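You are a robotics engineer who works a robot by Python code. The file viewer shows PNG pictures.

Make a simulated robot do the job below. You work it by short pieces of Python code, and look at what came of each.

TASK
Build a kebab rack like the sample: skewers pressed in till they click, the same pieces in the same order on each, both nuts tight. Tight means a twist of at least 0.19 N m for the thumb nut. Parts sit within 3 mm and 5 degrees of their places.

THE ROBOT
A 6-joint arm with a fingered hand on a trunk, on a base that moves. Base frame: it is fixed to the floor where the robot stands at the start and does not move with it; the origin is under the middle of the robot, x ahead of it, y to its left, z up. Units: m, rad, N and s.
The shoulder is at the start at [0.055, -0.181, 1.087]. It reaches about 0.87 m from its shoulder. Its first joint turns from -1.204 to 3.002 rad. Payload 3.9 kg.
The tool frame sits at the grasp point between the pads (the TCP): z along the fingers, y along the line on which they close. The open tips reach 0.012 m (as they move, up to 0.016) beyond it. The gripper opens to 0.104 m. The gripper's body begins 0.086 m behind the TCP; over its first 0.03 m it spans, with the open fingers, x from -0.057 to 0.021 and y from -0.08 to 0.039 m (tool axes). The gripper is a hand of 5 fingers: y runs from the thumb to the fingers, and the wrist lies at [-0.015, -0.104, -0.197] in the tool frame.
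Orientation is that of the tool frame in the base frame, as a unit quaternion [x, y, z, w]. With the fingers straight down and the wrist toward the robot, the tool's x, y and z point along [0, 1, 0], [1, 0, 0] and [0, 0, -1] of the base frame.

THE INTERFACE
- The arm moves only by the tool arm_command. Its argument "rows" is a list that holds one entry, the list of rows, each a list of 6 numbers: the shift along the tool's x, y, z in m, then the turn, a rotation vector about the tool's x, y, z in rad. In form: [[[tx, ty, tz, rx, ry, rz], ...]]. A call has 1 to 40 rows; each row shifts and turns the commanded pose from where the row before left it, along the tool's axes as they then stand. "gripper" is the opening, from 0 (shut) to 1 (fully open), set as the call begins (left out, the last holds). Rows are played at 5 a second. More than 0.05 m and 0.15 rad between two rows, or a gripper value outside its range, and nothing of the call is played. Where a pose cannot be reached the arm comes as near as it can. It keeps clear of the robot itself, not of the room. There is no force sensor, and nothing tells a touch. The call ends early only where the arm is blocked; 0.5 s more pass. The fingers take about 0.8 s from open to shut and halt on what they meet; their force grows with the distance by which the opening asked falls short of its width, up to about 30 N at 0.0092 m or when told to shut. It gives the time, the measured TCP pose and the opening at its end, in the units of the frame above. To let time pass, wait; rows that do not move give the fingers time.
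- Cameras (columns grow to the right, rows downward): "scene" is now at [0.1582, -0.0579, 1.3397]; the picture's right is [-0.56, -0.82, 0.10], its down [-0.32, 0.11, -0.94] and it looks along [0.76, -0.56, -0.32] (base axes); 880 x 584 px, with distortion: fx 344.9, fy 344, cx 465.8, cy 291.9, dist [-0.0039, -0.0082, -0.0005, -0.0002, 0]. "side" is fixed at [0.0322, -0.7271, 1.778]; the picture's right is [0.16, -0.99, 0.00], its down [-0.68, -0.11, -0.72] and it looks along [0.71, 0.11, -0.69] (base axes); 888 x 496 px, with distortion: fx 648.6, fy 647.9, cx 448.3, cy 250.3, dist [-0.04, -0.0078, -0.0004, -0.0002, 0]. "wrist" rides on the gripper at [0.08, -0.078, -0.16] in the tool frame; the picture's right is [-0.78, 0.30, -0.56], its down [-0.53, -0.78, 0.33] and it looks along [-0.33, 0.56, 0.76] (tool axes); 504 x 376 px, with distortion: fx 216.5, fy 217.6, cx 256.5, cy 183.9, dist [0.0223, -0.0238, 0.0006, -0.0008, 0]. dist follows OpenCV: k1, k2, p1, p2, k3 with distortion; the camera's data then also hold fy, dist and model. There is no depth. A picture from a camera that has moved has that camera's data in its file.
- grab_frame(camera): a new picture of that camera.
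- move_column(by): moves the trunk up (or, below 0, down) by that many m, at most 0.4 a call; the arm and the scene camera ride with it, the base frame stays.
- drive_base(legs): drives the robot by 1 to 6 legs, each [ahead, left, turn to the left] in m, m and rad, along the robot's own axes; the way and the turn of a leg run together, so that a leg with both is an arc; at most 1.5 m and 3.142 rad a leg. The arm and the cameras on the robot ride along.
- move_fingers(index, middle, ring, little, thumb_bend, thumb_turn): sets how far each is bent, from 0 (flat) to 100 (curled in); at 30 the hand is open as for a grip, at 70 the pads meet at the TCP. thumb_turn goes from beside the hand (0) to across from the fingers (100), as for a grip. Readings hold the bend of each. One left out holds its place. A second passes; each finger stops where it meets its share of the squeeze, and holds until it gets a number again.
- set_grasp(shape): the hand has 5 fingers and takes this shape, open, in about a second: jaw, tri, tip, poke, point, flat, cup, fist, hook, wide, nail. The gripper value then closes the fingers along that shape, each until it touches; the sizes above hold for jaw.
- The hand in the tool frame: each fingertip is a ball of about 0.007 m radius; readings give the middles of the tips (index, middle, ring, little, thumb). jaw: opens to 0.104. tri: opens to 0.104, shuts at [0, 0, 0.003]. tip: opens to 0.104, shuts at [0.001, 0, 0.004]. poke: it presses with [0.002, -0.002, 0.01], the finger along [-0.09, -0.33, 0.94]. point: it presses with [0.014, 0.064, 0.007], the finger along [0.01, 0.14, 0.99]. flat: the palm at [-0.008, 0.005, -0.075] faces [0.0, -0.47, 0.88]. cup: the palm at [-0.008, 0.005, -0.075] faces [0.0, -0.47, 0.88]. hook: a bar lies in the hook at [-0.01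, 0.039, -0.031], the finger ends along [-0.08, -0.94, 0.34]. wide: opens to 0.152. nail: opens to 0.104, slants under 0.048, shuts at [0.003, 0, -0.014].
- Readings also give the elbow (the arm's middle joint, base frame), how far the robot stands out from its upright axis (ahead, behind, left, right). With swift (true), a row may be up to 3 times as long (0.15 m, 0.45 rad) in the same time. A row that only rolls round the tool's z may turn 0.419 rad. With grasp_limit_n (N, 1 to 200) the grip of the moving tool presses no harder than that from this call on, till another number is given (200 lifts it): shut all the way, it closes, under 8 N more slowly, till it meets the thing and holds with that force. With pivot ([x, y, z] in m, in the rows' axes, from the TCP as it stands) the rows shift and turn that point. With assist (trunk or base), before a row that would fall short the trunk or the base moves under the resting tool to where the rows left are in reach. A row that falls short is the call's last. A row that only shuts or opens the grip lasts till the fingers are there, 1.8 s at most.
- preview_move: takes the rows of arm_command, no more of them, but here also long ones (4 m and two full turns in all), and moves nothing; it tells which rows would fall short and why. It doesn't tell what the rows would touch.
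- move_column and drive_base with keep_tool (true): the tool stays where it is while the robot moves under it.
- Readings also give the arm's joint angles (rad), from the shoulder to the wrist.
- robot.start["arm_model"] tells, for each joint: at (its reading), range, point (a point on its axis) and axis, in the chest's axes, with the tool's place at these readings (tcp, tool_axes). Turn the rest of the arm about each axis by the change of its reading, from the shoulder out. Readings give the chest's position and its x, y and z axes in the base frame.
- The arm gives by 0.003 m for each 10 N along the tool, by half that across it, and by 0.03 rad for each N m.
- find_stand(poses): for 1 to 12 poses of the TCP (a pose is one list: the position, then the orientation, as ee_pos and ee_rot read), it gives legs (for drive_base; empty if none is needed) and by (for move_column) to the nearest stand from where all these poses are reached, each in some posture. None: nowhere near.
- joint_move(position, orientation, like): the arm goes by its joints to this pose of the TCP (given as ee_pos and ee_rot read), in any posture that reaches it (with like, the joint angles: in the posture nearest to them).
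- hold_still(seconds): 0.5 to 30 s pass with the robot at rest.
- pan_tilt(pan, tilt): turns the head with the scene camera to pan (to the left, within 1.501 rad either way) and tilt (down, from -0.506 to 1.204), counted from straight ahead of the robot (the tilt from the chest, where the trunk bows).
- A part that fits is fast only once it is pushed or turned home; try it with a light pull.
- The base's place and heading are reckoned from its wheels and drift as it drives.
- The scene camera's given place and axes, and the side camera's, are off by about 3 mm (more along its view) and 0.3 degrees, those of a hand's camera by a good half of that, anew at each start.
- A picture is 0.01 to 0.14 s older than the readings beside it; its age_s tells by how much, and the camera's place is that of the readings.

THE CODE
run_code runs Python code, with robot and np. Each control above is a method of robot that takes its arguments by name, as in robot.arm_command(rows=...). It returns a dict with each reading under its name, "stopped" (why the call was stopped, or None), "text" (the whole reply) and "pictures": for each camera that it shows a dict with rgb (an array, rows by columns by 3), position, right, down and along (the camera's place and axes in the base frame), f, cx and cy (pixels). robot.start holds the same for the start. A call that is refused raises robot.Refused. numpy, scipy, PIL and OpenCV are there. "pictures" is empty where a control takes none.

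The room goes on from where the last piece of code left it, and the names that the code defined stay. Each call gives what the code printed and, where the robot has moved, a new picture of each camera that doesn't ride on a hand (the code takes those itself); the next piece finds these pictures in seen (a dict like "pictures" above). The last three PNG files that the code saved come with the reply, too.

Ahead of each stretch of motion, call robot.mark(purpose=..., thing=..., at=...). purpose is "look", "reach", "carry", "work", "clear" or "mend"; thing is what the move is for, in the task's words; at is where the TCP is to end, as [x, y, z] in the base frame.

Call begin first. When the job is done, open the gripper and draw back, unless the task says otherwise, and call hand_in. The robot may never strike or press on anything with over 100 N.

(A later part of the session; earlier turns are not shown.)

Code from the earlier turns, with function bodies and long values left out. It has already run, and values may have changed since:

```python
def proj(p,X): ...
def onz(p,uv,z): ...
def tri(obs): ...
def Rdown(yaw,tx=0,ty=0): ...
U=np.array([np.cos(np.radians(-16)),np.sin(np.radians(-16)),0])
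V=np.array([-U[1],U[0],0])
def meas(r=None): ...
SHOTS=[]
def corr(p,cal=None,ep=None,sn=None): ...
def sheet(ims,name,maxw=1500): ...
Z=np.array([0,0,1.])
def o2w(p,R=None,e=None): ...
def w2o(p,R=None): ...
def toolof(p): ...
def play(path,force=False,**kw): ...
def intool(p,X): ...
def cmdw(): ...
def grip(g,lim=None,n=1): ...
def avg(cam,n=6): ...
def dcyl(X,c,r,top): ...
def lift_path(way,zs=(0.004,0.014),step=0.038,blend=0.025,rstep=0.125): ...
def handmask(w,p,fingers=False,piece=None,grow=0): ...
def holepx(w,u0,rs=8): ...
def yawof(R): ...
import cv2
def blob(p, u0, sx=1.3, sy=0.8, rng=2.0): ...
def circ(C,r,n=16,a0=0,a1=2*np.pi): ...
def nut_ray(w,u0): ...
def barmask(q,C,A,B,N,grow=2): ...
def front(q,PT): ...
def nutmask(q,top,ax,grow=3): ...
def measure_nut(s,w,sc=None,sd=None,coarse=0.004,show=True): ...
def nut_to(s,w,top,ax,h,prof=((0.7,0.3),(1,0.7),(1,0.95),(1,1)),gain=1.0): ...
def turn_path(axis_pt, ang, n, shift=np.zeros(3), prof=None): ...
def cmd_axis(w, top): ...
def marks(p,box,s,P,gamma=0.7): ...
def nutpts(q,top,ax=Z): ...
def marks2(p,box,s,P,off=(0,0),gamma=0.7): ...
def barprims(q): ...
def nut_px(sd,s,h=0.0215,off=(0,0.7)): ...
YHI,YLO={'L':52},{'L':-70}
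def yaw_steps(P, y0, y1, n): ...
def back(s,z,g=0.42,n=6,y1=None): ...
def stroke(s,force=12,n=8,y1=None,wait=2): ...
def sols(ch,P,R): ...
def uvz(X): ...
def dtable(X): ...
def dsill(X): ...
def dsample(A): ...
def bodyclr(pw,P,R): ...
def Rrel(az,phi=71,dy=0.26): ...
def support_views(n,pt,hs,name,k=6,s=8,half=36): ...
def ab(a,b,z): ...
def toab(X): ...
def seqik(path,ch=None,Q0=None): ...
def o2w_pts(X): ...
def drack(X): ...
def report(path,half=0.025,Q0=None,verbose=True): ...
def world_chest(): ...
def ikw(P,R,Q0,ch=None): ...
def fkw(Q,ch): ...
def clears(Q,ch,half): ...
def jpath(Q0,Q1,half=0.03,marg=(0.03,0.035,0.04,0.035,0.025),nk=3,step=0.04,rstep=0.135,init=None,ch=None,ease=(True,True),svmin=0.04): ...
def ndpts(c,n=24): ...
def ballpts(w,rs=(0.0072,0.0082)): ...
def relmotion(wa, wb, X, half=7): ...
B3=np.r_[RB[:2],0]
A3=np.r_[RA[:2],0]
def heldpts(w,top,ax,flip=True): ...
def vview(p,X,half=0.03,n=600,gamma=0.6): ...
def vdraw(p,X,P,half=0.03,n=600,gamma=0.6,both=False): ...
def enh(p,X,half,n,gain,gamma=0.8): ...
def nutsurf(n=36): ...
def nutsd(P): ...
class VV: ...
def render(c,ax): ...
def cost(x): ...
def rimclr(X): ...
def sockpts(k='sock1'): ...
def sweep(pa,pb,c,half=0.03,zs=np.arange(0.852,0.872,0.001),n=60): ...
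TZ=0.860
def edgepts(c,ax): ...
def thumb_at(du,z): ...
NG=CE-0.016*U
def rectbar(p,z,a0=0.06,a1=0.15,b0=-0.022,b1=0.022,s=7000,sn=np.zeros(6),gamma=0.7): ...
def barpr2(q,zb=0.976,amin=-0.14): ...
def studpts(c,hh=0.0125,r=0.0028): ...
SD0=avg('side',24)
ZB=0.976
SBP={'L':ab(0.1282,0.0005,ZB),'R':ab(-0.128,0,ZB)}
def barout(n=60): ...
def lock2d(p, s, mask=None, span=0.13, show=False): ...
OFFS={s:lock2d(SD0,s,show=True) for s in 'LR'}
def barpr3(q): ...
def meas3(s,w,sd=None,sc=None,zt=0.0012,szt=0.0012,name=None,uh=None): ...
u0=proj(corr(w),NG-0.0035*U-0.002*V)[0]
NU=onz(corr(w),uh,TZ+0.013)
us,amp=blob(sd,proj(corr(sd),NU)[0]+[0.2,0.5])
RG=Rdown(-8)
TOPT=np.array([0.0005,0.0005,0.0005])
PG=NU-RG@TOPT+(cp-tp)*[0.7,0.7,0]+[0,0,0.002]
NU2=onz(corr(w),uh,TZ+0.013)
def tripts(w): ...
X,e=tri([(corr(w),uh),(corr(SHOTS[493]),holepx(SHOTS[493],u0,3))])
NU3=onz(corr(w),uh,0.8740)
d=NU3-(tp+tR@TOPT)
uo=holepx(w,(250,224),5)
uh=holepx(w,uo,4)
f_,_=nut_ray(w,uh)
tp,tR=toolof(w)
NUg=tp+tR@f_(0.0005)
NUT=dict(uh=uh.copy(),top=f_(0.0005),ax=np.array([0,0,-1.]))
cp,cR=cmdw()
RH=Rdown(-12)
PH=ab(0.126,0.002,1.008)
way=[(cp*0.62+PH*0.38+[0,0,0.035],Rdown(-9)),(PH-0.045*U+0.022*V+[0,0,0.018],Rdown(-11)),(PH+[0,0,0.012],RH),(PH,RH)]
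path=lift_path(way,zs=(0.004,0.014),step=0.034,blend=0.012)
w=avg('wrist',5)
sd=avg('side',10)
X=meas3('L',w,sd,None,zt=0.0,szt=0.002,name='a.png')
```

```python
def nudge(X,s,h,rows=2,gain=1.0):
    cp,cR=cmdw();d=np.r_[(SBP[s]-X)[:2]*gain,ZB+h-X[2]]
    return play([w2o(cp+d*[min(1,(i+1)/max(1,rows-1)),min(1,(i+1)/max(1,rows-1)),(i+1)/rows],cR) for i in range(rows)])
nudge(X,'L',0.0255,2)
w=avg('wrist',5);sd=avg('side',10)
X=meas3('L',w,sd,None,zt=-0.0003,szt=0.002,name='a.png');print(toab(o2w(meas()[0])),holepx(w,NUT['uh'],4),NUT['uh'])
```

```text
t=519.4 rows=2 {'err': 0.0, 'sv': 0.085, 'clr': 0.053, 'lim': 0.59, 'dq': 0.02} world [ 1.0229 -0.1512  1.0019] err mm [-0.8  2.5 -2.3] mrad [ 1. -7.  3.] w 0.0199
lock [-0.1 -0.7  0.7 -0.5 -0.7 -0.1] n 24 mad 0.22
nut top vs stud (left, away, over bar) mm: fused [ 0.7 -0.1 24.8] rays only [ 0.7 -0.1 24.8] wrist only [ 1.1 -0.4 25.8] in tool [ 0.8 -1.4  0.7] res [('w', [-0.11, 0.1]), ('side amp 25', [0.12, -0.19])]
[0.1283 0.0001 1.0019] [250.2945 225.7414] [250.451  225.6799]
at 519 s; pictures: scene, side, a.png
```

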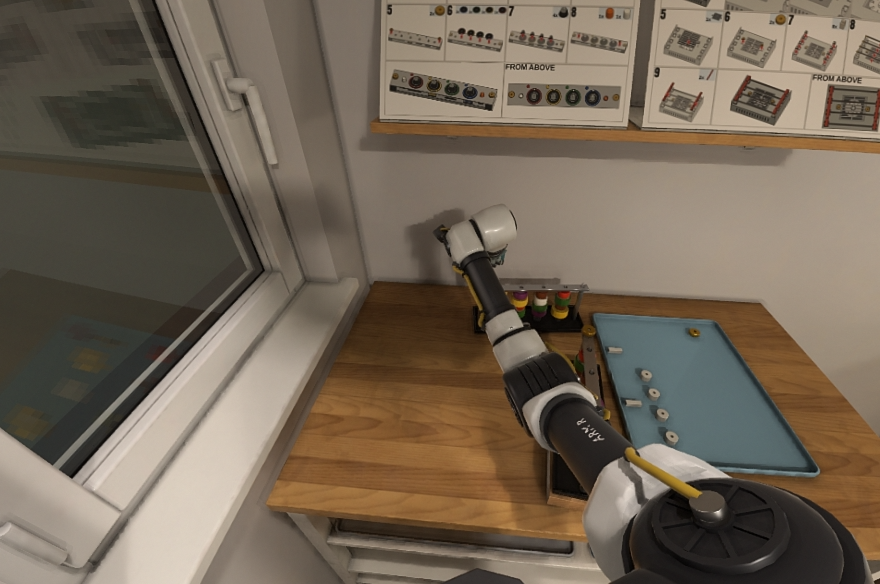

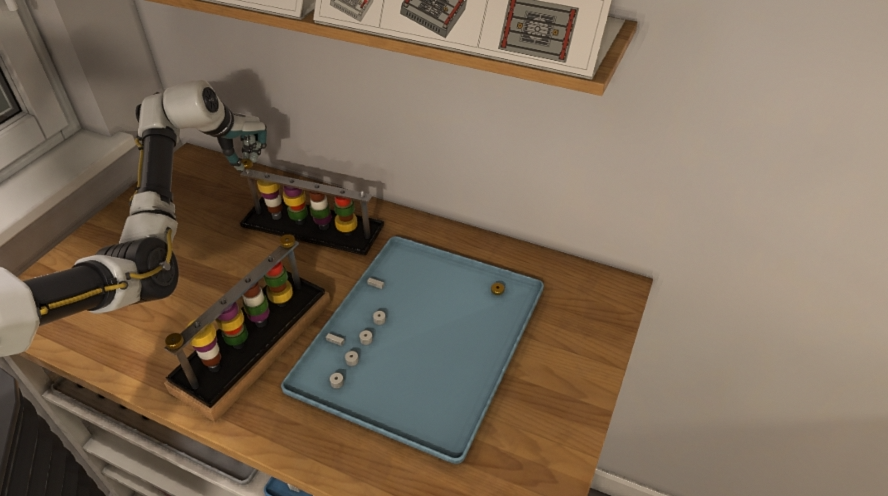

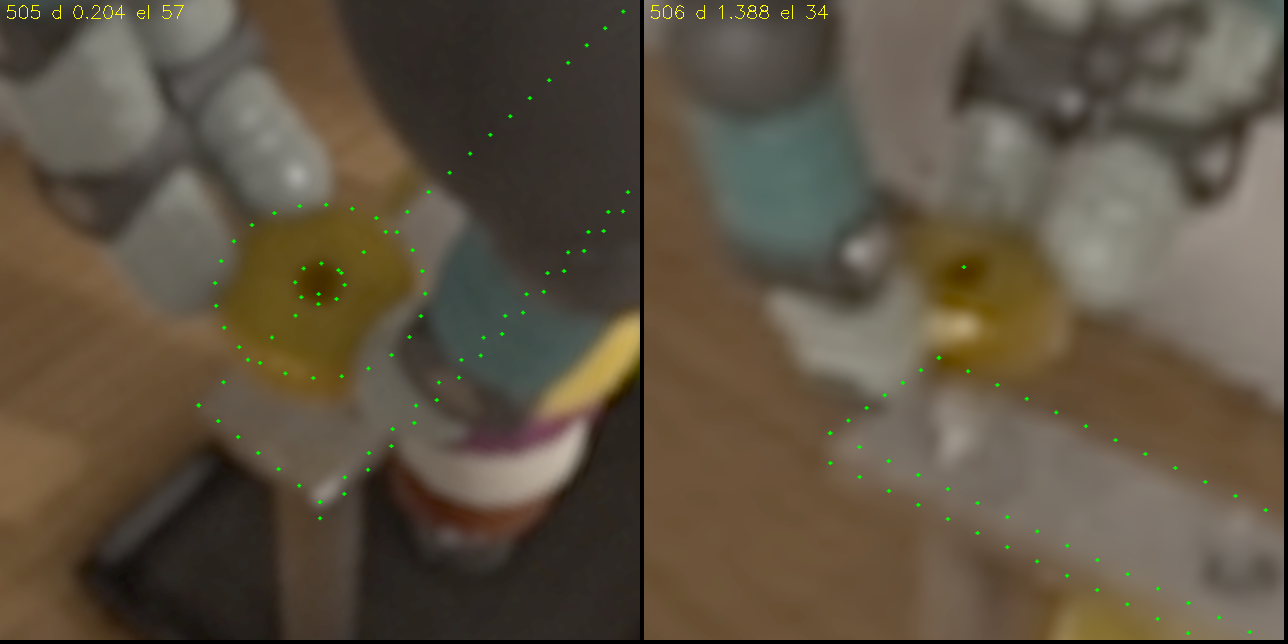

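```python
wA,sdA=w,sd
nudge(X,'L',0.0190,3,0.7)
w=avg('wrist',5);sd=avg('side',10)
X=meas3('L',w,sd,None,zt=-0.0003,szt=0.002,name='a.png');print(toab(o2w(meas()[0])),holepx(w,NUT['uh'],4),NUT['uh'])
```

```text
t=520.3 rows=3 {'err': 0.0, 'sv': 0.085, 'clr': 0.05, 'lim': 0.6, 'dq': 0.02} world [ 1.0248 -0.1513  0.9956] err mm [ 1.1  2.9 -2.8] mrad [ 1. -7.  3.] w 0.0199
lock [ 0.1 -0.7 -0.   0.3  0.4 -0.1] n 24 mad 0.33
nut top vs stud (left, away, over bar) mm: fused [ 0.1 -0.4 19.7] rays only [ 0.1 -0.4 19.7] wrist only [-0.3 -0.  19.3] in tool [ 1.3 -1.8 -0.7] res [('w', [-0.17, 0.13]), ('side amp 26', [0.19, -0.25])]
[0.1285 0.002  0.9956] [250.5485 225.5859] [250.451  225.6799]
at 520 s; pictures: scene, side, a.png
```

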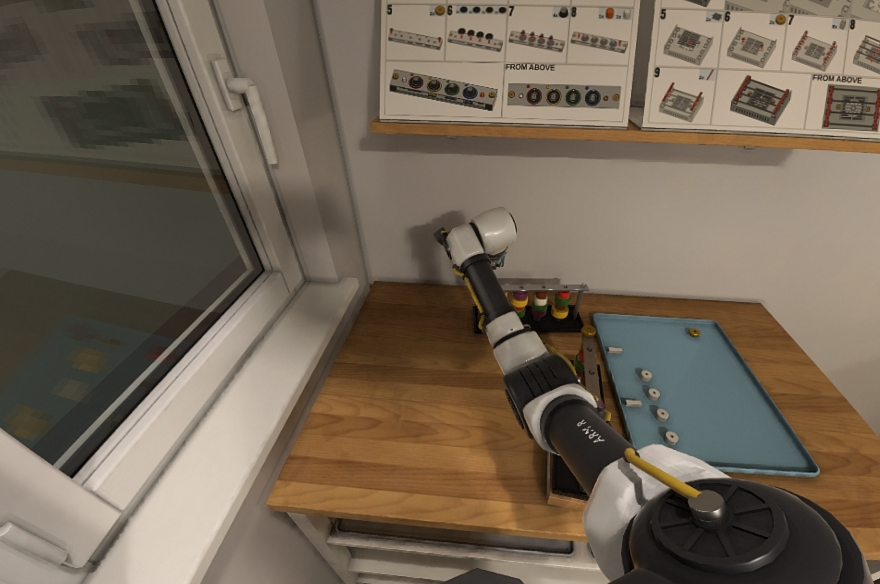

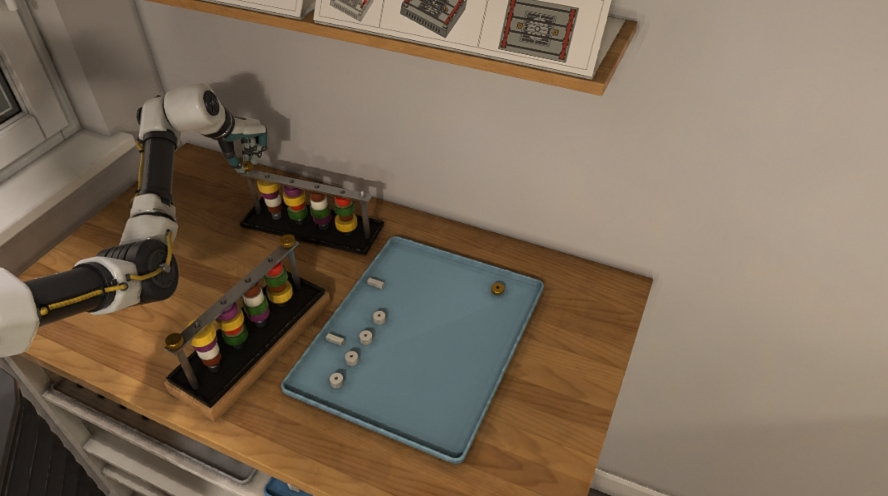

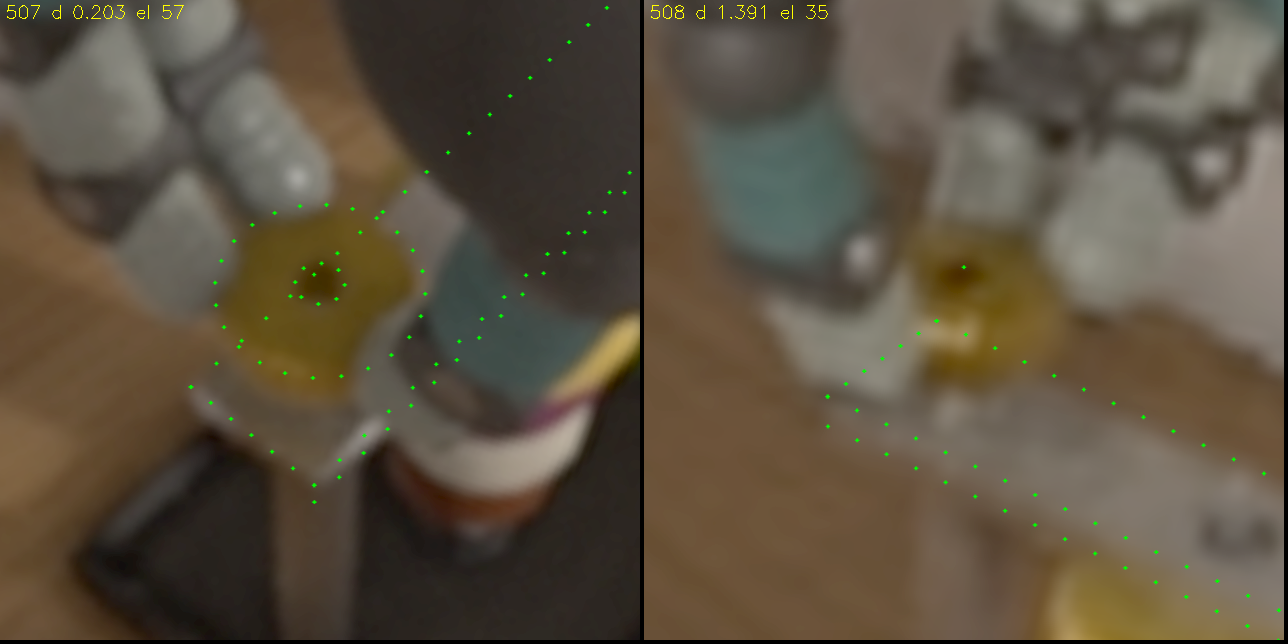

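```python
robot.mark(purpose='work',thing='thumb nut',at=[round(float(a),4) for a in w2o(cmdw()[0]-[0,0,0.005])])
nudge(X,'L',0.0150,2,0.0)
w=avg('wrist',5);sd=avg('side',10)
X=meas3('L',w,sd,None,zt=-0.0003,szt=0.002,name='a.png');print(toab(o2w(meas()[0])),toab(cmdw()[0]),holepx(w,NUT['uh'],4),NUT['uh'])
```

```text
t=520.9 rows=2 {'err': 0.0, 'sv': 0.085, 'clr': 0.049, 'lim': 0.62, 'dq': 0.03} world [ 1.0231 -0.1536  0.9921] err mm [-0.6  0.6 -1.7] mrad [-1. -6.  3.] w 0.0194
lock [-0.5  0.2 -0.1 -1.5 -0.7 -0.1] n 24 mad 0.57
nut top vs stud (left, away, over bar) mm: fused [-0.3 -0.3 16.9] rays only [-0.3 -0.3 16.9] wrist only [ 0.2 -0.7 18. ] in tool [ 0.6 -1.   0.8] res [('w', [-0.14, 0.13]), ('side amp 30', [0.15, -0.25])]
[0.126  0.0007 0.9921] [0.1254 0.0013 0.9938] [250.5116 225.4756] [250.451  225.6799]
at 521 s; pictures: scene, side, a.png
```

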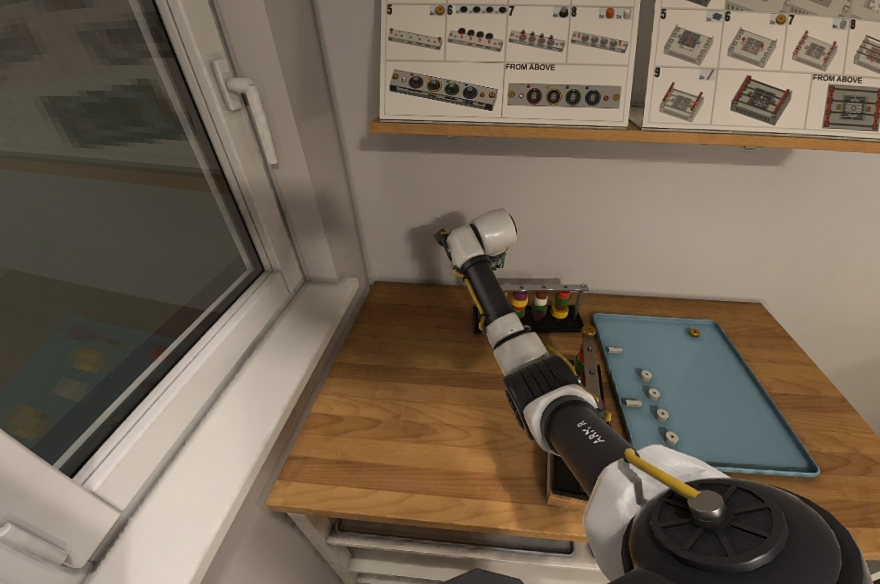

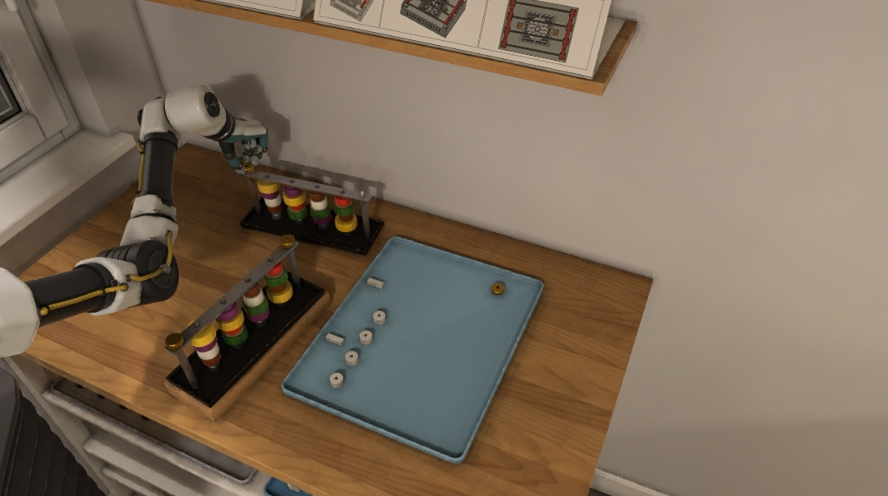

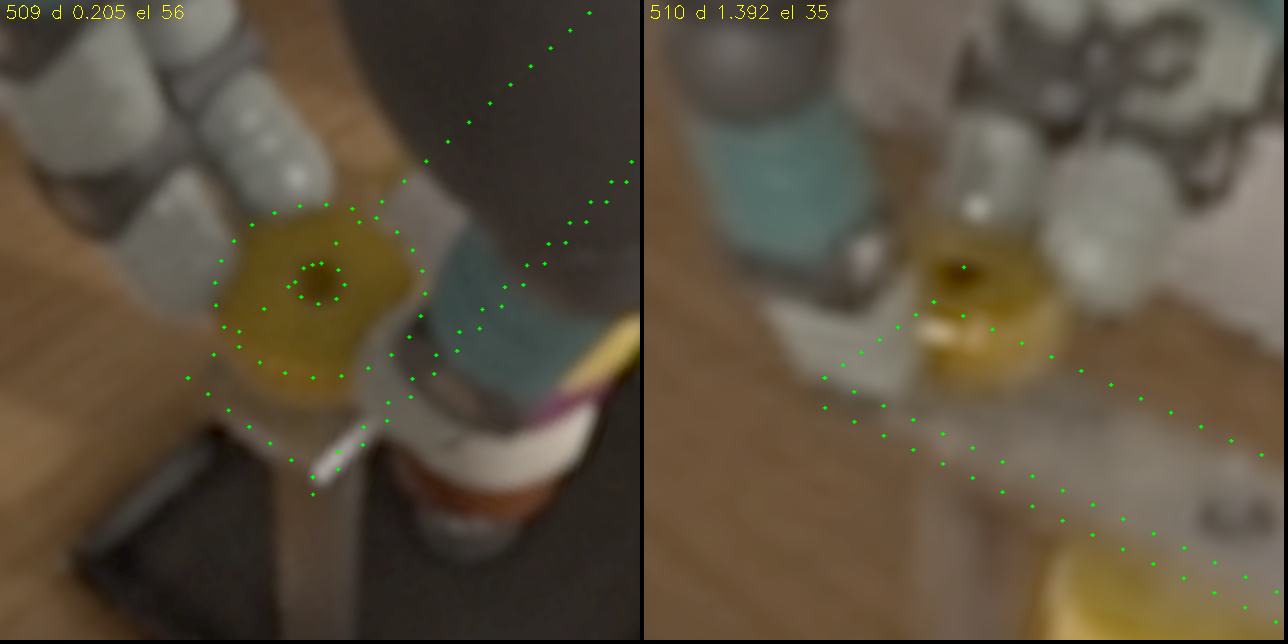

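```python
def sidepx(sd,s,h):
    u0=proj(corr(sd),SBP[s]+[0,0,h])[0]+OFFS[s];u_,amp=blob(sd,u0);d=proj(corr(sd),SBP[s]+[0,0,h+0.001])[0]+OFFS[s]-u0;return u_,round(float(h*1e3+(u_-u0)@d/(d@d)),2),round(float(np.cross(np.r_[d,0],np.r_[u_-u0,0])[2]/np.linalg.norm(d)),2),round(float(amp))
for i,hh in((504,.029),(506,.025),(508,.020),(510,.017)): print(i,sidepx(SHOTS[i],'L',hh))
cp,cR=cmdw();axp=cp+cR@np.array([0.0008,-0.0012,0])
path=turn_path(axp,np.radians(-58),8,shift=0.0004*A3+0.0005*B3+[0,0,-0.0012])
_=report(path,0.017,verbose=False)
play(path,grasp_limit_n=10,gripper=0)
w=avg('wrist',5);sd=avg('side',10);sc=avg('scene',5)
X=meas3('L',w,sd,sc,zt=-0.0003,szt=0.002,name='a.png');print(toab(o2w(meas()[0])),toab(cmdw()[0]),holepx(w,NUT['uh'],4),sidepx(sd,'L',0.016),w['read']['fingertips'])
```

```text
504 (array([245.1174, 160.0562]), 29.57, 0.15, 29)
506 (array([245.0454, 162.1567]), 24.73, -0.46, 25)
508 (array([245.7134, 164.4213]), 19.03, -0.4, 26)
510 (array([246.2175, 165.5144]), 16.14, -0.2, 30)
n 8 err 0.0 sv 37.0 lim 0.47 dq 0.15 arm-table/sample/sill/hand-table/rack [163.4  54.3 154.  121.4   3.8]
t=522.9 rows=8 {'err': 0.0, 'sv': 0.037, 'clr': 0.054, 'lim': 0.47, 'dq': 0.15} world [ 1.0232 -0.1504  0.9922] err mm [ 0.3  3.9 -0.4] mrad [ 1. -4. -4.] w 0.0196
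lock [-3.2 -0.7 -3.8 -1.8  1.8  0.3] n 53 mad 0.29
nut top vs stud (left, away, over bar) mm: fused [-0.6  0.1 15.5] rays only [-0.6  0.1 15.5] wrist only [ 0.3  0.6 16.8] in tool [1.3 0.1 1. ] res [('w', [0.18, 0.13]), ('side amp 34', [0.46, 0.07]), ('scene amp 60', [-0.9, -0.23])]
[0.1292 0.0003 0.9922] [0.1253 0.0006 0.9926] [249.7799 224.062 ] (array([246.8391, 165.5069]), 15.77, 0.41, 35) [[0.0096, 0.0153, 0.0038], [-0.0097, 0.016, 0.0031], [-0.0248, -0.0031, -0.0659], [-0.0366, -0.0056, -0.0709], [0.0006, -0.0158, 0.0017]]
at 523 s; pictures: scene, side, a.png
```

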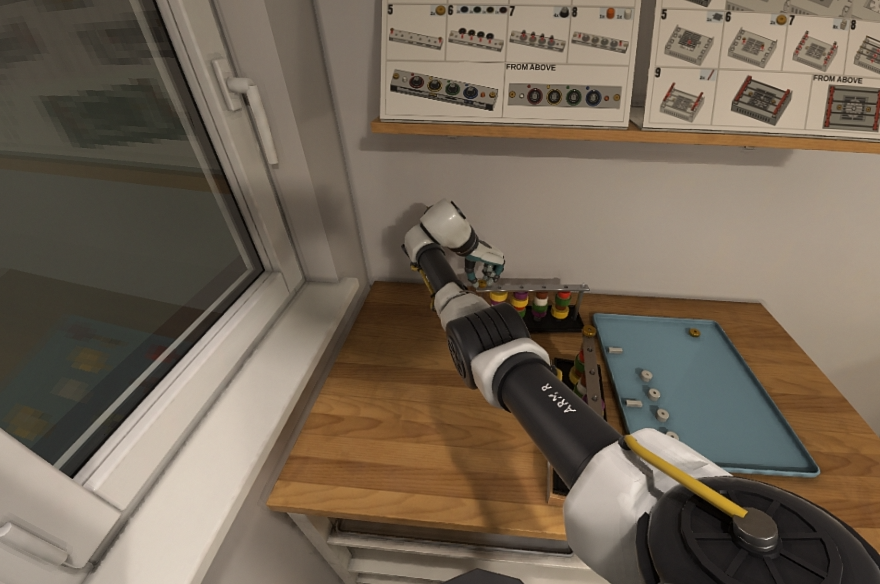

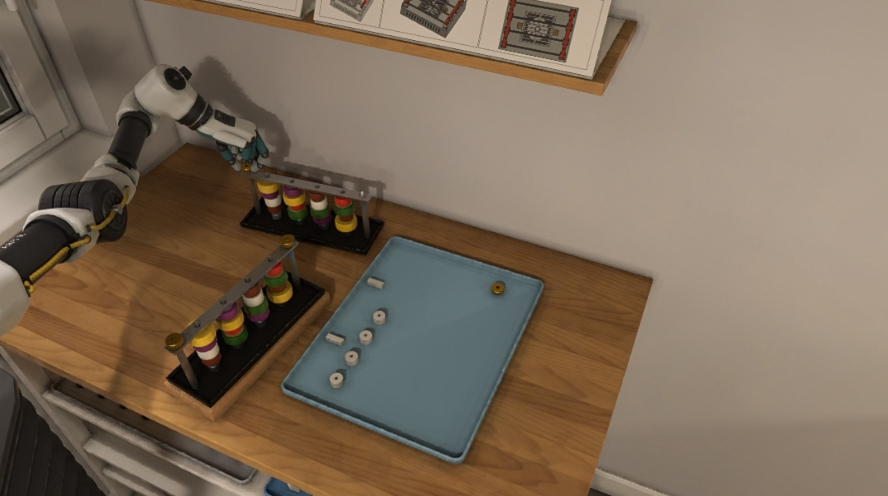

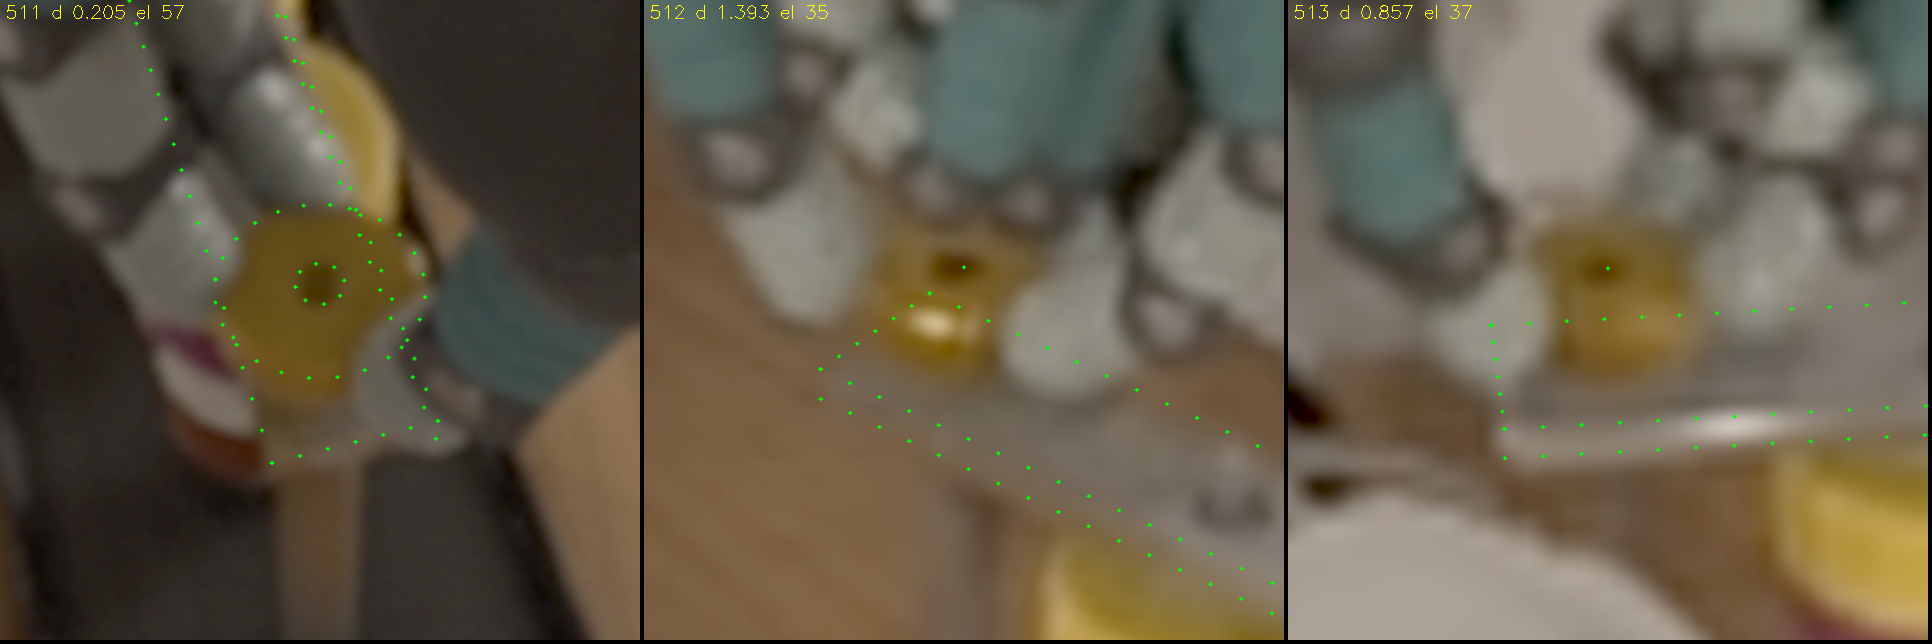

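```python
def rackshift(sd):
    o=[]
    for X_ in (ab(-0.128,0,0.98),ab(-0.141,-0.045,0.868),ab(0.141,-0.045,0.868),ab(0.028,0,0.92)):
        u=proj(corr(sd),X_).astype(np.float32).reshape(1,1,2);g=lambda p:(lambda f:np.clip(f/f[150:260,230:390].mean()*90,0,255).astype(np.uint8))(p['rgbf'].mean(2))
        ub,_,_=cv2.calcOpticalFlowPyrLK(g(SD0),g(sd),u,None,winSize=(13,13),maxLevel=0,criteria=(3,60,1e-3));o.append((ub-u).ravel().round(2).tolist())
    return o
print(rackshift(sd))
CA={'L':{52:(0.1260,0.0012),-12:(0.1258,0.0008),-70:(0.1242,0.0006)}};ZN={'L':0.9791}
def cpos(s,y,h):
    k=sorted(CA[s]);return ab(np.interp(y,k,[CA[s][i][0] for i in k]),np.interp(y,k,[CA[s][i][1] for i in k]),ZN[s]+h)
def wind(s,h,g=0.38,n=6,y1=None):
    cp,cR=cmdw();y0=yawof(cR);y1=YHI[s] if y1 is None else y1;P=cpos(s,y1,h)
    path=[w2o(P,Rdown(y0))]+[w2o(P,Rdown(y_)) for y_ in yaw_steps(P,y0,y1,n)]
    robot.mark(purpose='work',thing='thumb nut',at=[round(float(a_),4) for a_ in path[-1][0]]);return play(path,gripper=g)
wind('L',0.016,n=7)
w=avg('wrist',4);sc=avg('scene',5);sd=avg('side',6)
uh=holepx(w,NUT['uh'],6);f_,_=nut_ray(w,uh);tp,tR=toolof(w);print(uh,f_(0.0)*1e3,f_(0.002)*1e3,toab(tp),rackshift(sd))
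X=SBP['L']+[0,0,0.0157]
sheet([vdraw(w,X,tripts(w),0.04,640,0.6),vview(sd,X,0.04,640)[0],vdraw(sc,X,np.vstack([barout(),X]),0.04,640,0.6)],'a.png',1950)
```

```text
[[-0.0, 0.009999999776482582], [-0.009999999776482582, -0.03999999910593033], [0.15000000596046448, -0.03999999910593033], [0.2199999988079071, -0.009999999776482582]]
t=525.1 rows=8 {'err': 0.0, 'sv': 0.036, 'clr': 0.037, 'lim': 0.47, 'dq': 0.37} world [ 1.0231 -0.1513  0.9927] err mm [-0.5  2.4 -2.4] mrad [ 8. -1.  1.] w 0.0412
[250.8422 227.4606] [-0.0548 -2.6943  0.    ] [-1.0587 -1.7551  2.    ] [0.1283 0.0019 0.9931] [[0.019999999552965164, 0.12999999523162842], [-0.009999999776482582, -0.2199999988079071], [0.20999999344348907, -0.10999999940395355], [0.550000011920929, -0.07000000029802322]]
at 525 s; pictures: scene, side, a.png
```

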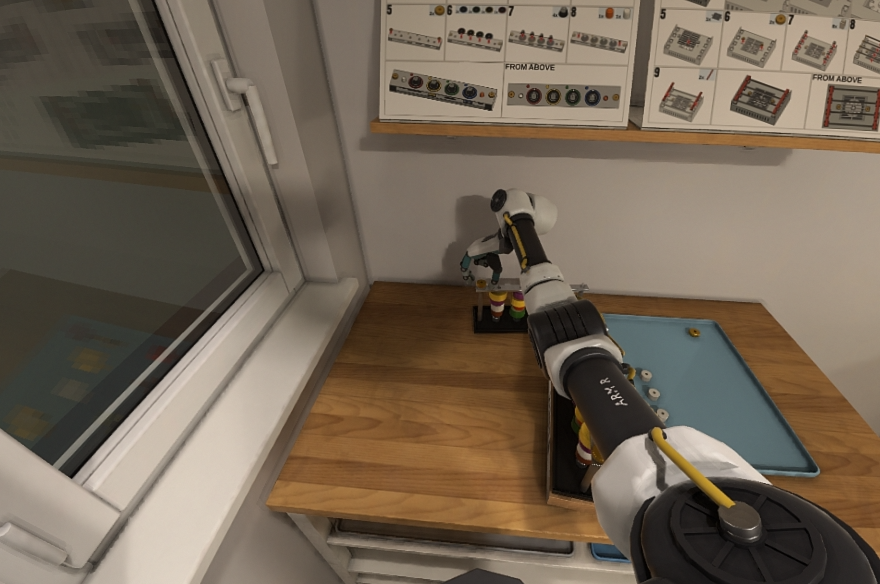

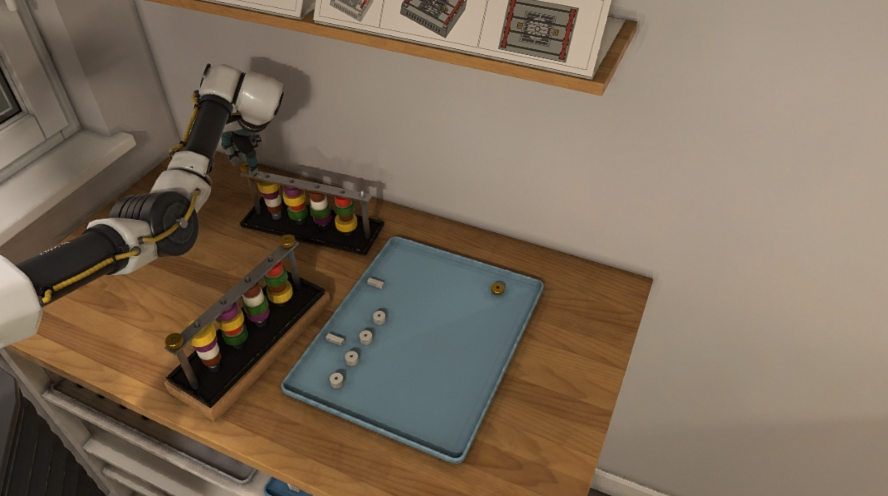

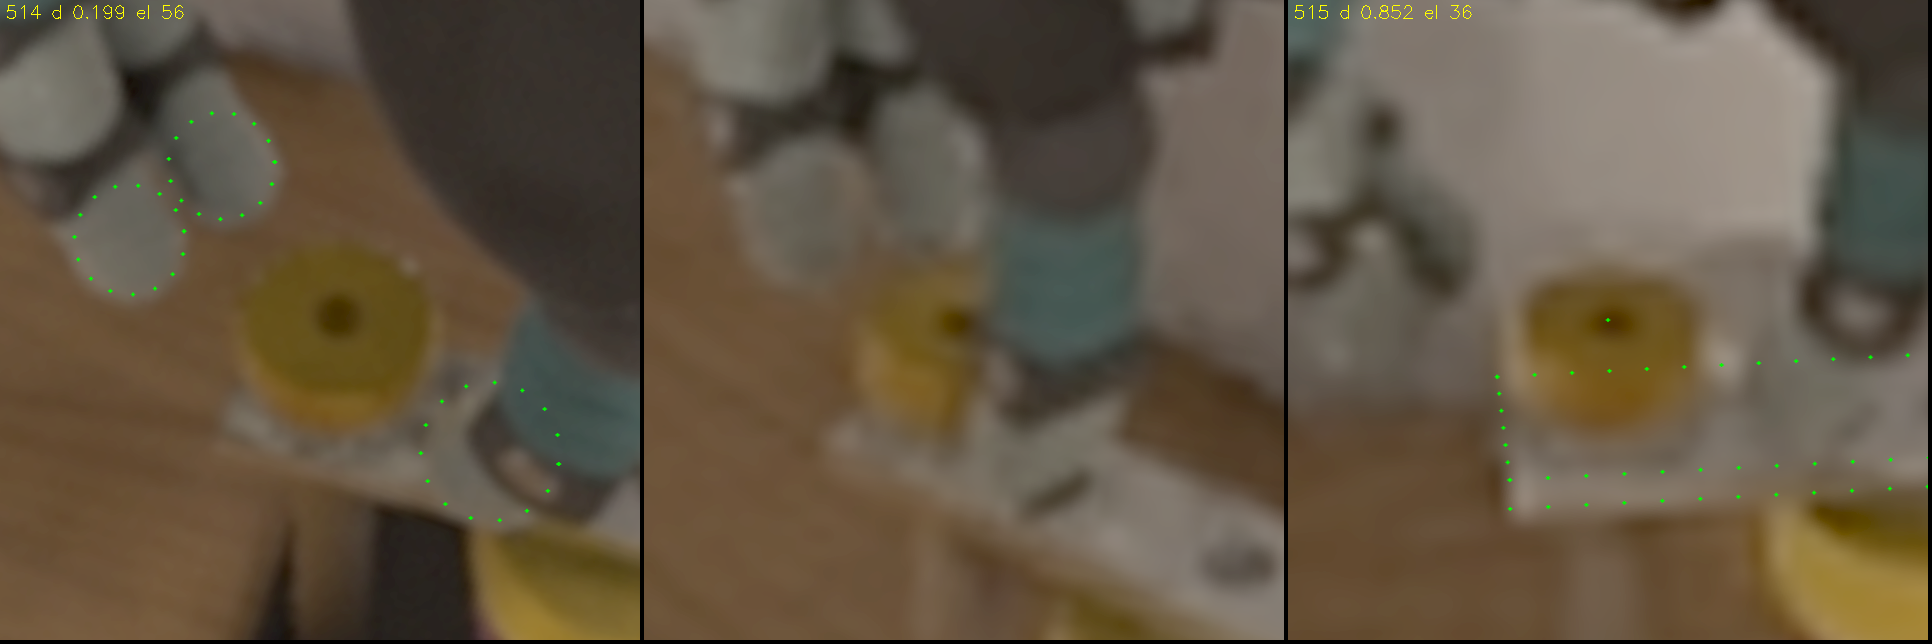

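```python
CA['L']={52:(0.1246,0.0004),-70:(0.1242,0.0006)}
def turn(s,h,force=12,n=8,y1=None,wait=2,P=None):
    cp,cR=cmdw();y0=yawof(cR);y1=YLO[s] if y1 is None else y1;P=cpos(s,(y0+y1)/2,h) if P is None else P
    path=[w2o(P,Rdown(y0))]*wait+[w2o(P,Rdown(y_)) for y_ in yaw_steps(P,y0,y1,n)]
    robot.mark(purpose='work',thing='thumb nut',at=[round(float(a_),4) for a_ in path[-1][0]]);return play(path,gripper=0,grasp_limit_n=force)
def look(s,h,name='a.png'):
    w=avg('wrist',4);sd=avg('side',10);sc=avg('scene',5);uh=holepx(w,NUT['uh'],6);X=SBP[s]+[0,0,h]
    o=lock2d(sc,s,handmask(w,sc,True,grow=2)|nutmask(corr(sc),X,Z,2));q=corr(sc,sn=np.zeros(6));u0=proj(q,X)[0]+o;u_,amp=blob(sc,u0);d=proj(q,X+[0,0,0.001])[0]+o-u0
    print('wrist px',uh.round(2),'side',sidepx(sd,s,h),'scene h',round(h*1e3+(u_-u0)@d/(d@d),2),round(amp),'tcp',toab(o2w(meas()[0])).round(4),w['read']['fingertips'][0],w['read']['fingertips'][1],w['read']['fingertips'][4])
    sheet([vview(w,X,0.035,640)[0],vdraw(sd,X,np.array([X]),0.035,640),vdraw(sc,X,np.vstack([barout(),X]),0.035,640,0.6)],name,1950);return w,sd,sc
turn('L',0.0150,12,8)
w,sd,sc=look('L',0.015)
```

```text
t=527.6 rows=10 {'err': 0.0, 'sv': 0.036, 'clr': 0.035, 'lim': 0.47, 'dq': 0.32} world [ 1.0245 -0.1519  0.9921] err mm [ 1.8  3.2 -2. ] mrad [ 1. -6. -2.] w 0.0191
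wrist px [250.13 225.96] side (array([246.9292, 165.5823]), 15.54, 0.47, 33) scene h 13.01 40 tcp [0.1279 0.0018 0.9921] [0.0093, 0.0137, 0.0034] [-0.0092, 0.0158, 0.0036] [0.0006, -0.0173, 0.0019]
at 528 s; pictures: scene, side, a.png
```

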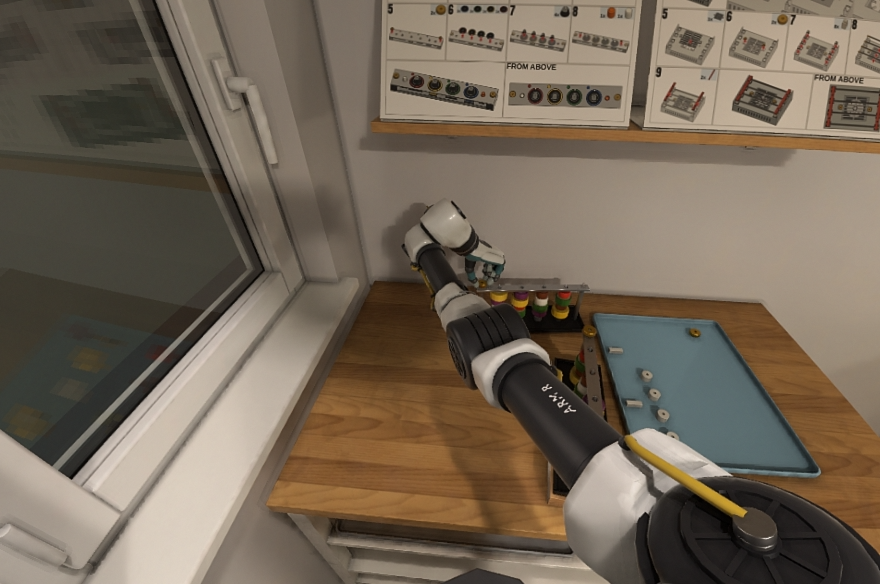

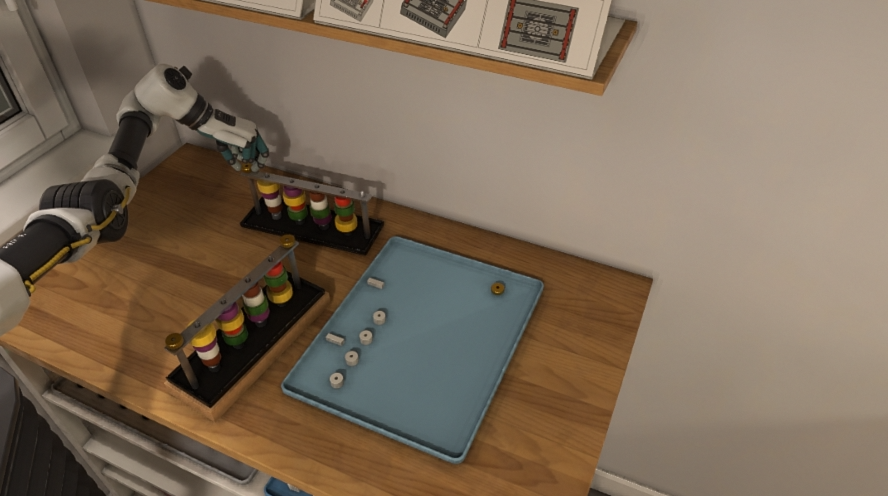

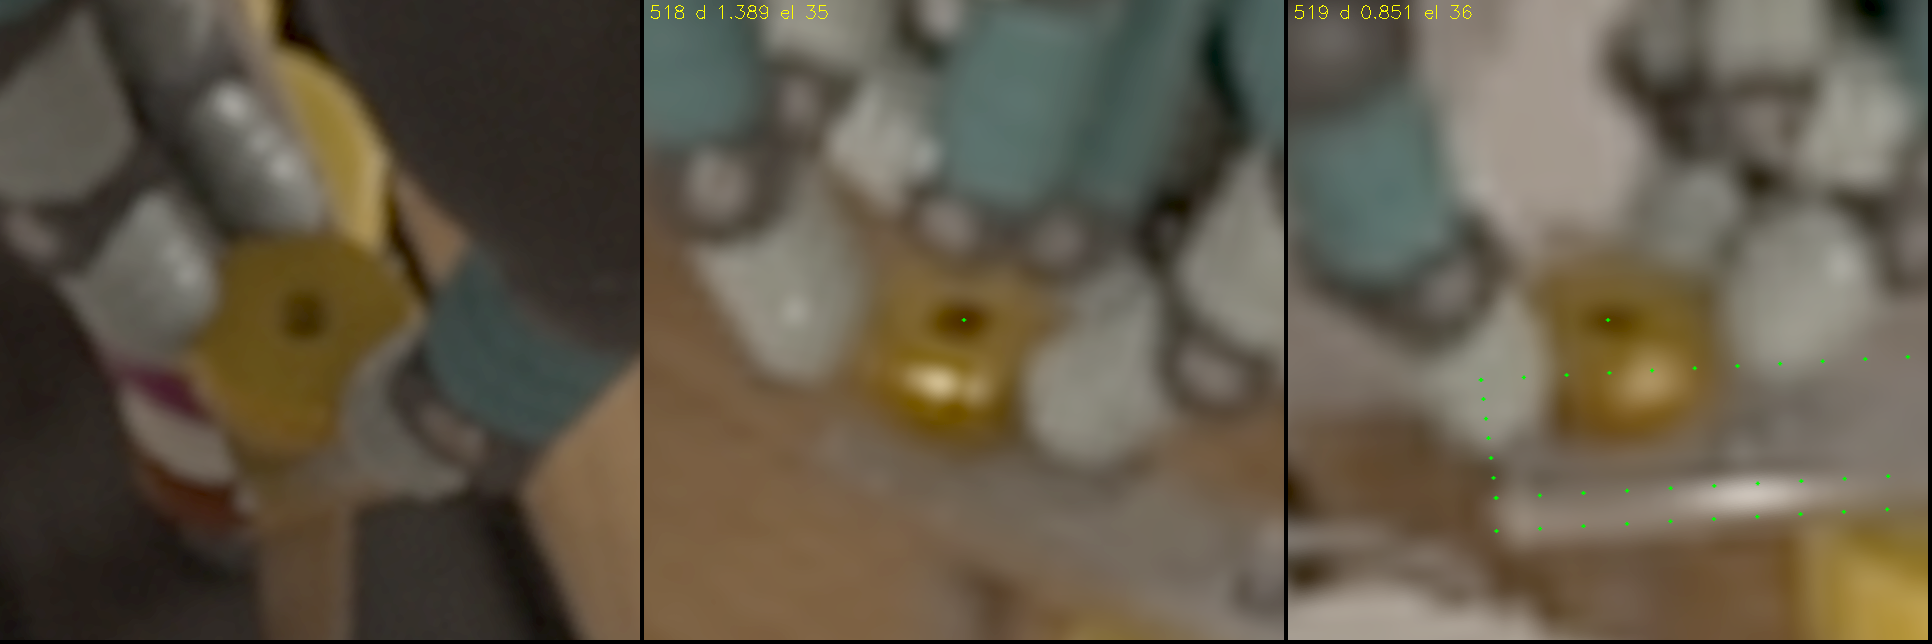

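```python
HL=[15.77,15.54];FR=[(w,sd,sc)]
for k in range(2):
    wind('L',0.0158,n=7);turn('L',0.0146,12,8)
    FR.append(look('L',0.015))
```

```text
t=530.3 rows=8 {'err': 0.0, 'sv': 0.039, 'clr': 0.034, 'lim': 0.45, 'dq': 0.36} world [ 1.0231 -0.1538  0.9916] err mm [ 0.5  1.1 -3.3] mrad [-1. -2.  2.] w 0.0394
t=532.9 rows=10 {'err': 0.0, 'sv': 0.037, 'clr': 0.034, 'lim': 0.46, 'dq': 0.32} world [ 1.0238 -0.1514  0.9909] err mm [ 1.1  3.7 -2.8] mrad [ 0. -2. -4.] w 0.0177
wrist px [249.83 224.47] side (array([247.2273, 166.0842]), 14.17, 0.63, 33) scene h 14.09 38 tcp [0.1283 0.001  0.9909] [0.0089, 0.016, 0.0047] [-0.0096, 0.015, 0.0035] [-0.0011, -0.0164, 0.0028]
t=535.2 rows=8 {'err': 0.0, 'sv': 0.038, 'clr': 0.035, 'lim': 0.45, 'dq': 0.37} world [ 1.0218 -0.1525  0.9925] err mm [-0.8  2.4 -2.4] mrad [ 2. -1.  4.] w 0.039
t=537.9 rows=10 {'err': 0.0, 'sv': 0.037, 'clr': 0.035, 'lim': 0.46, 'dq': 0.32} world [ 1.0227 -0.1509  0.9903] err mm [ 0.   4.2 -3.4] mrad [-3. -7. -2.] w 0.0178
wrist px [250.08 224.79] side (array([247.8998, 165.7957]), 14.43, 1.36, 38) scene h 13.87 38 tcp [ 0.1286 -0.0001  0.9903] [0.0091, 0.0149, 0.0037] [-0.0086, 0.0165, 0.0046] [0.0011, -0.0172, 0.0033]
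at 538 s; pictures: scene, side, a.png
```

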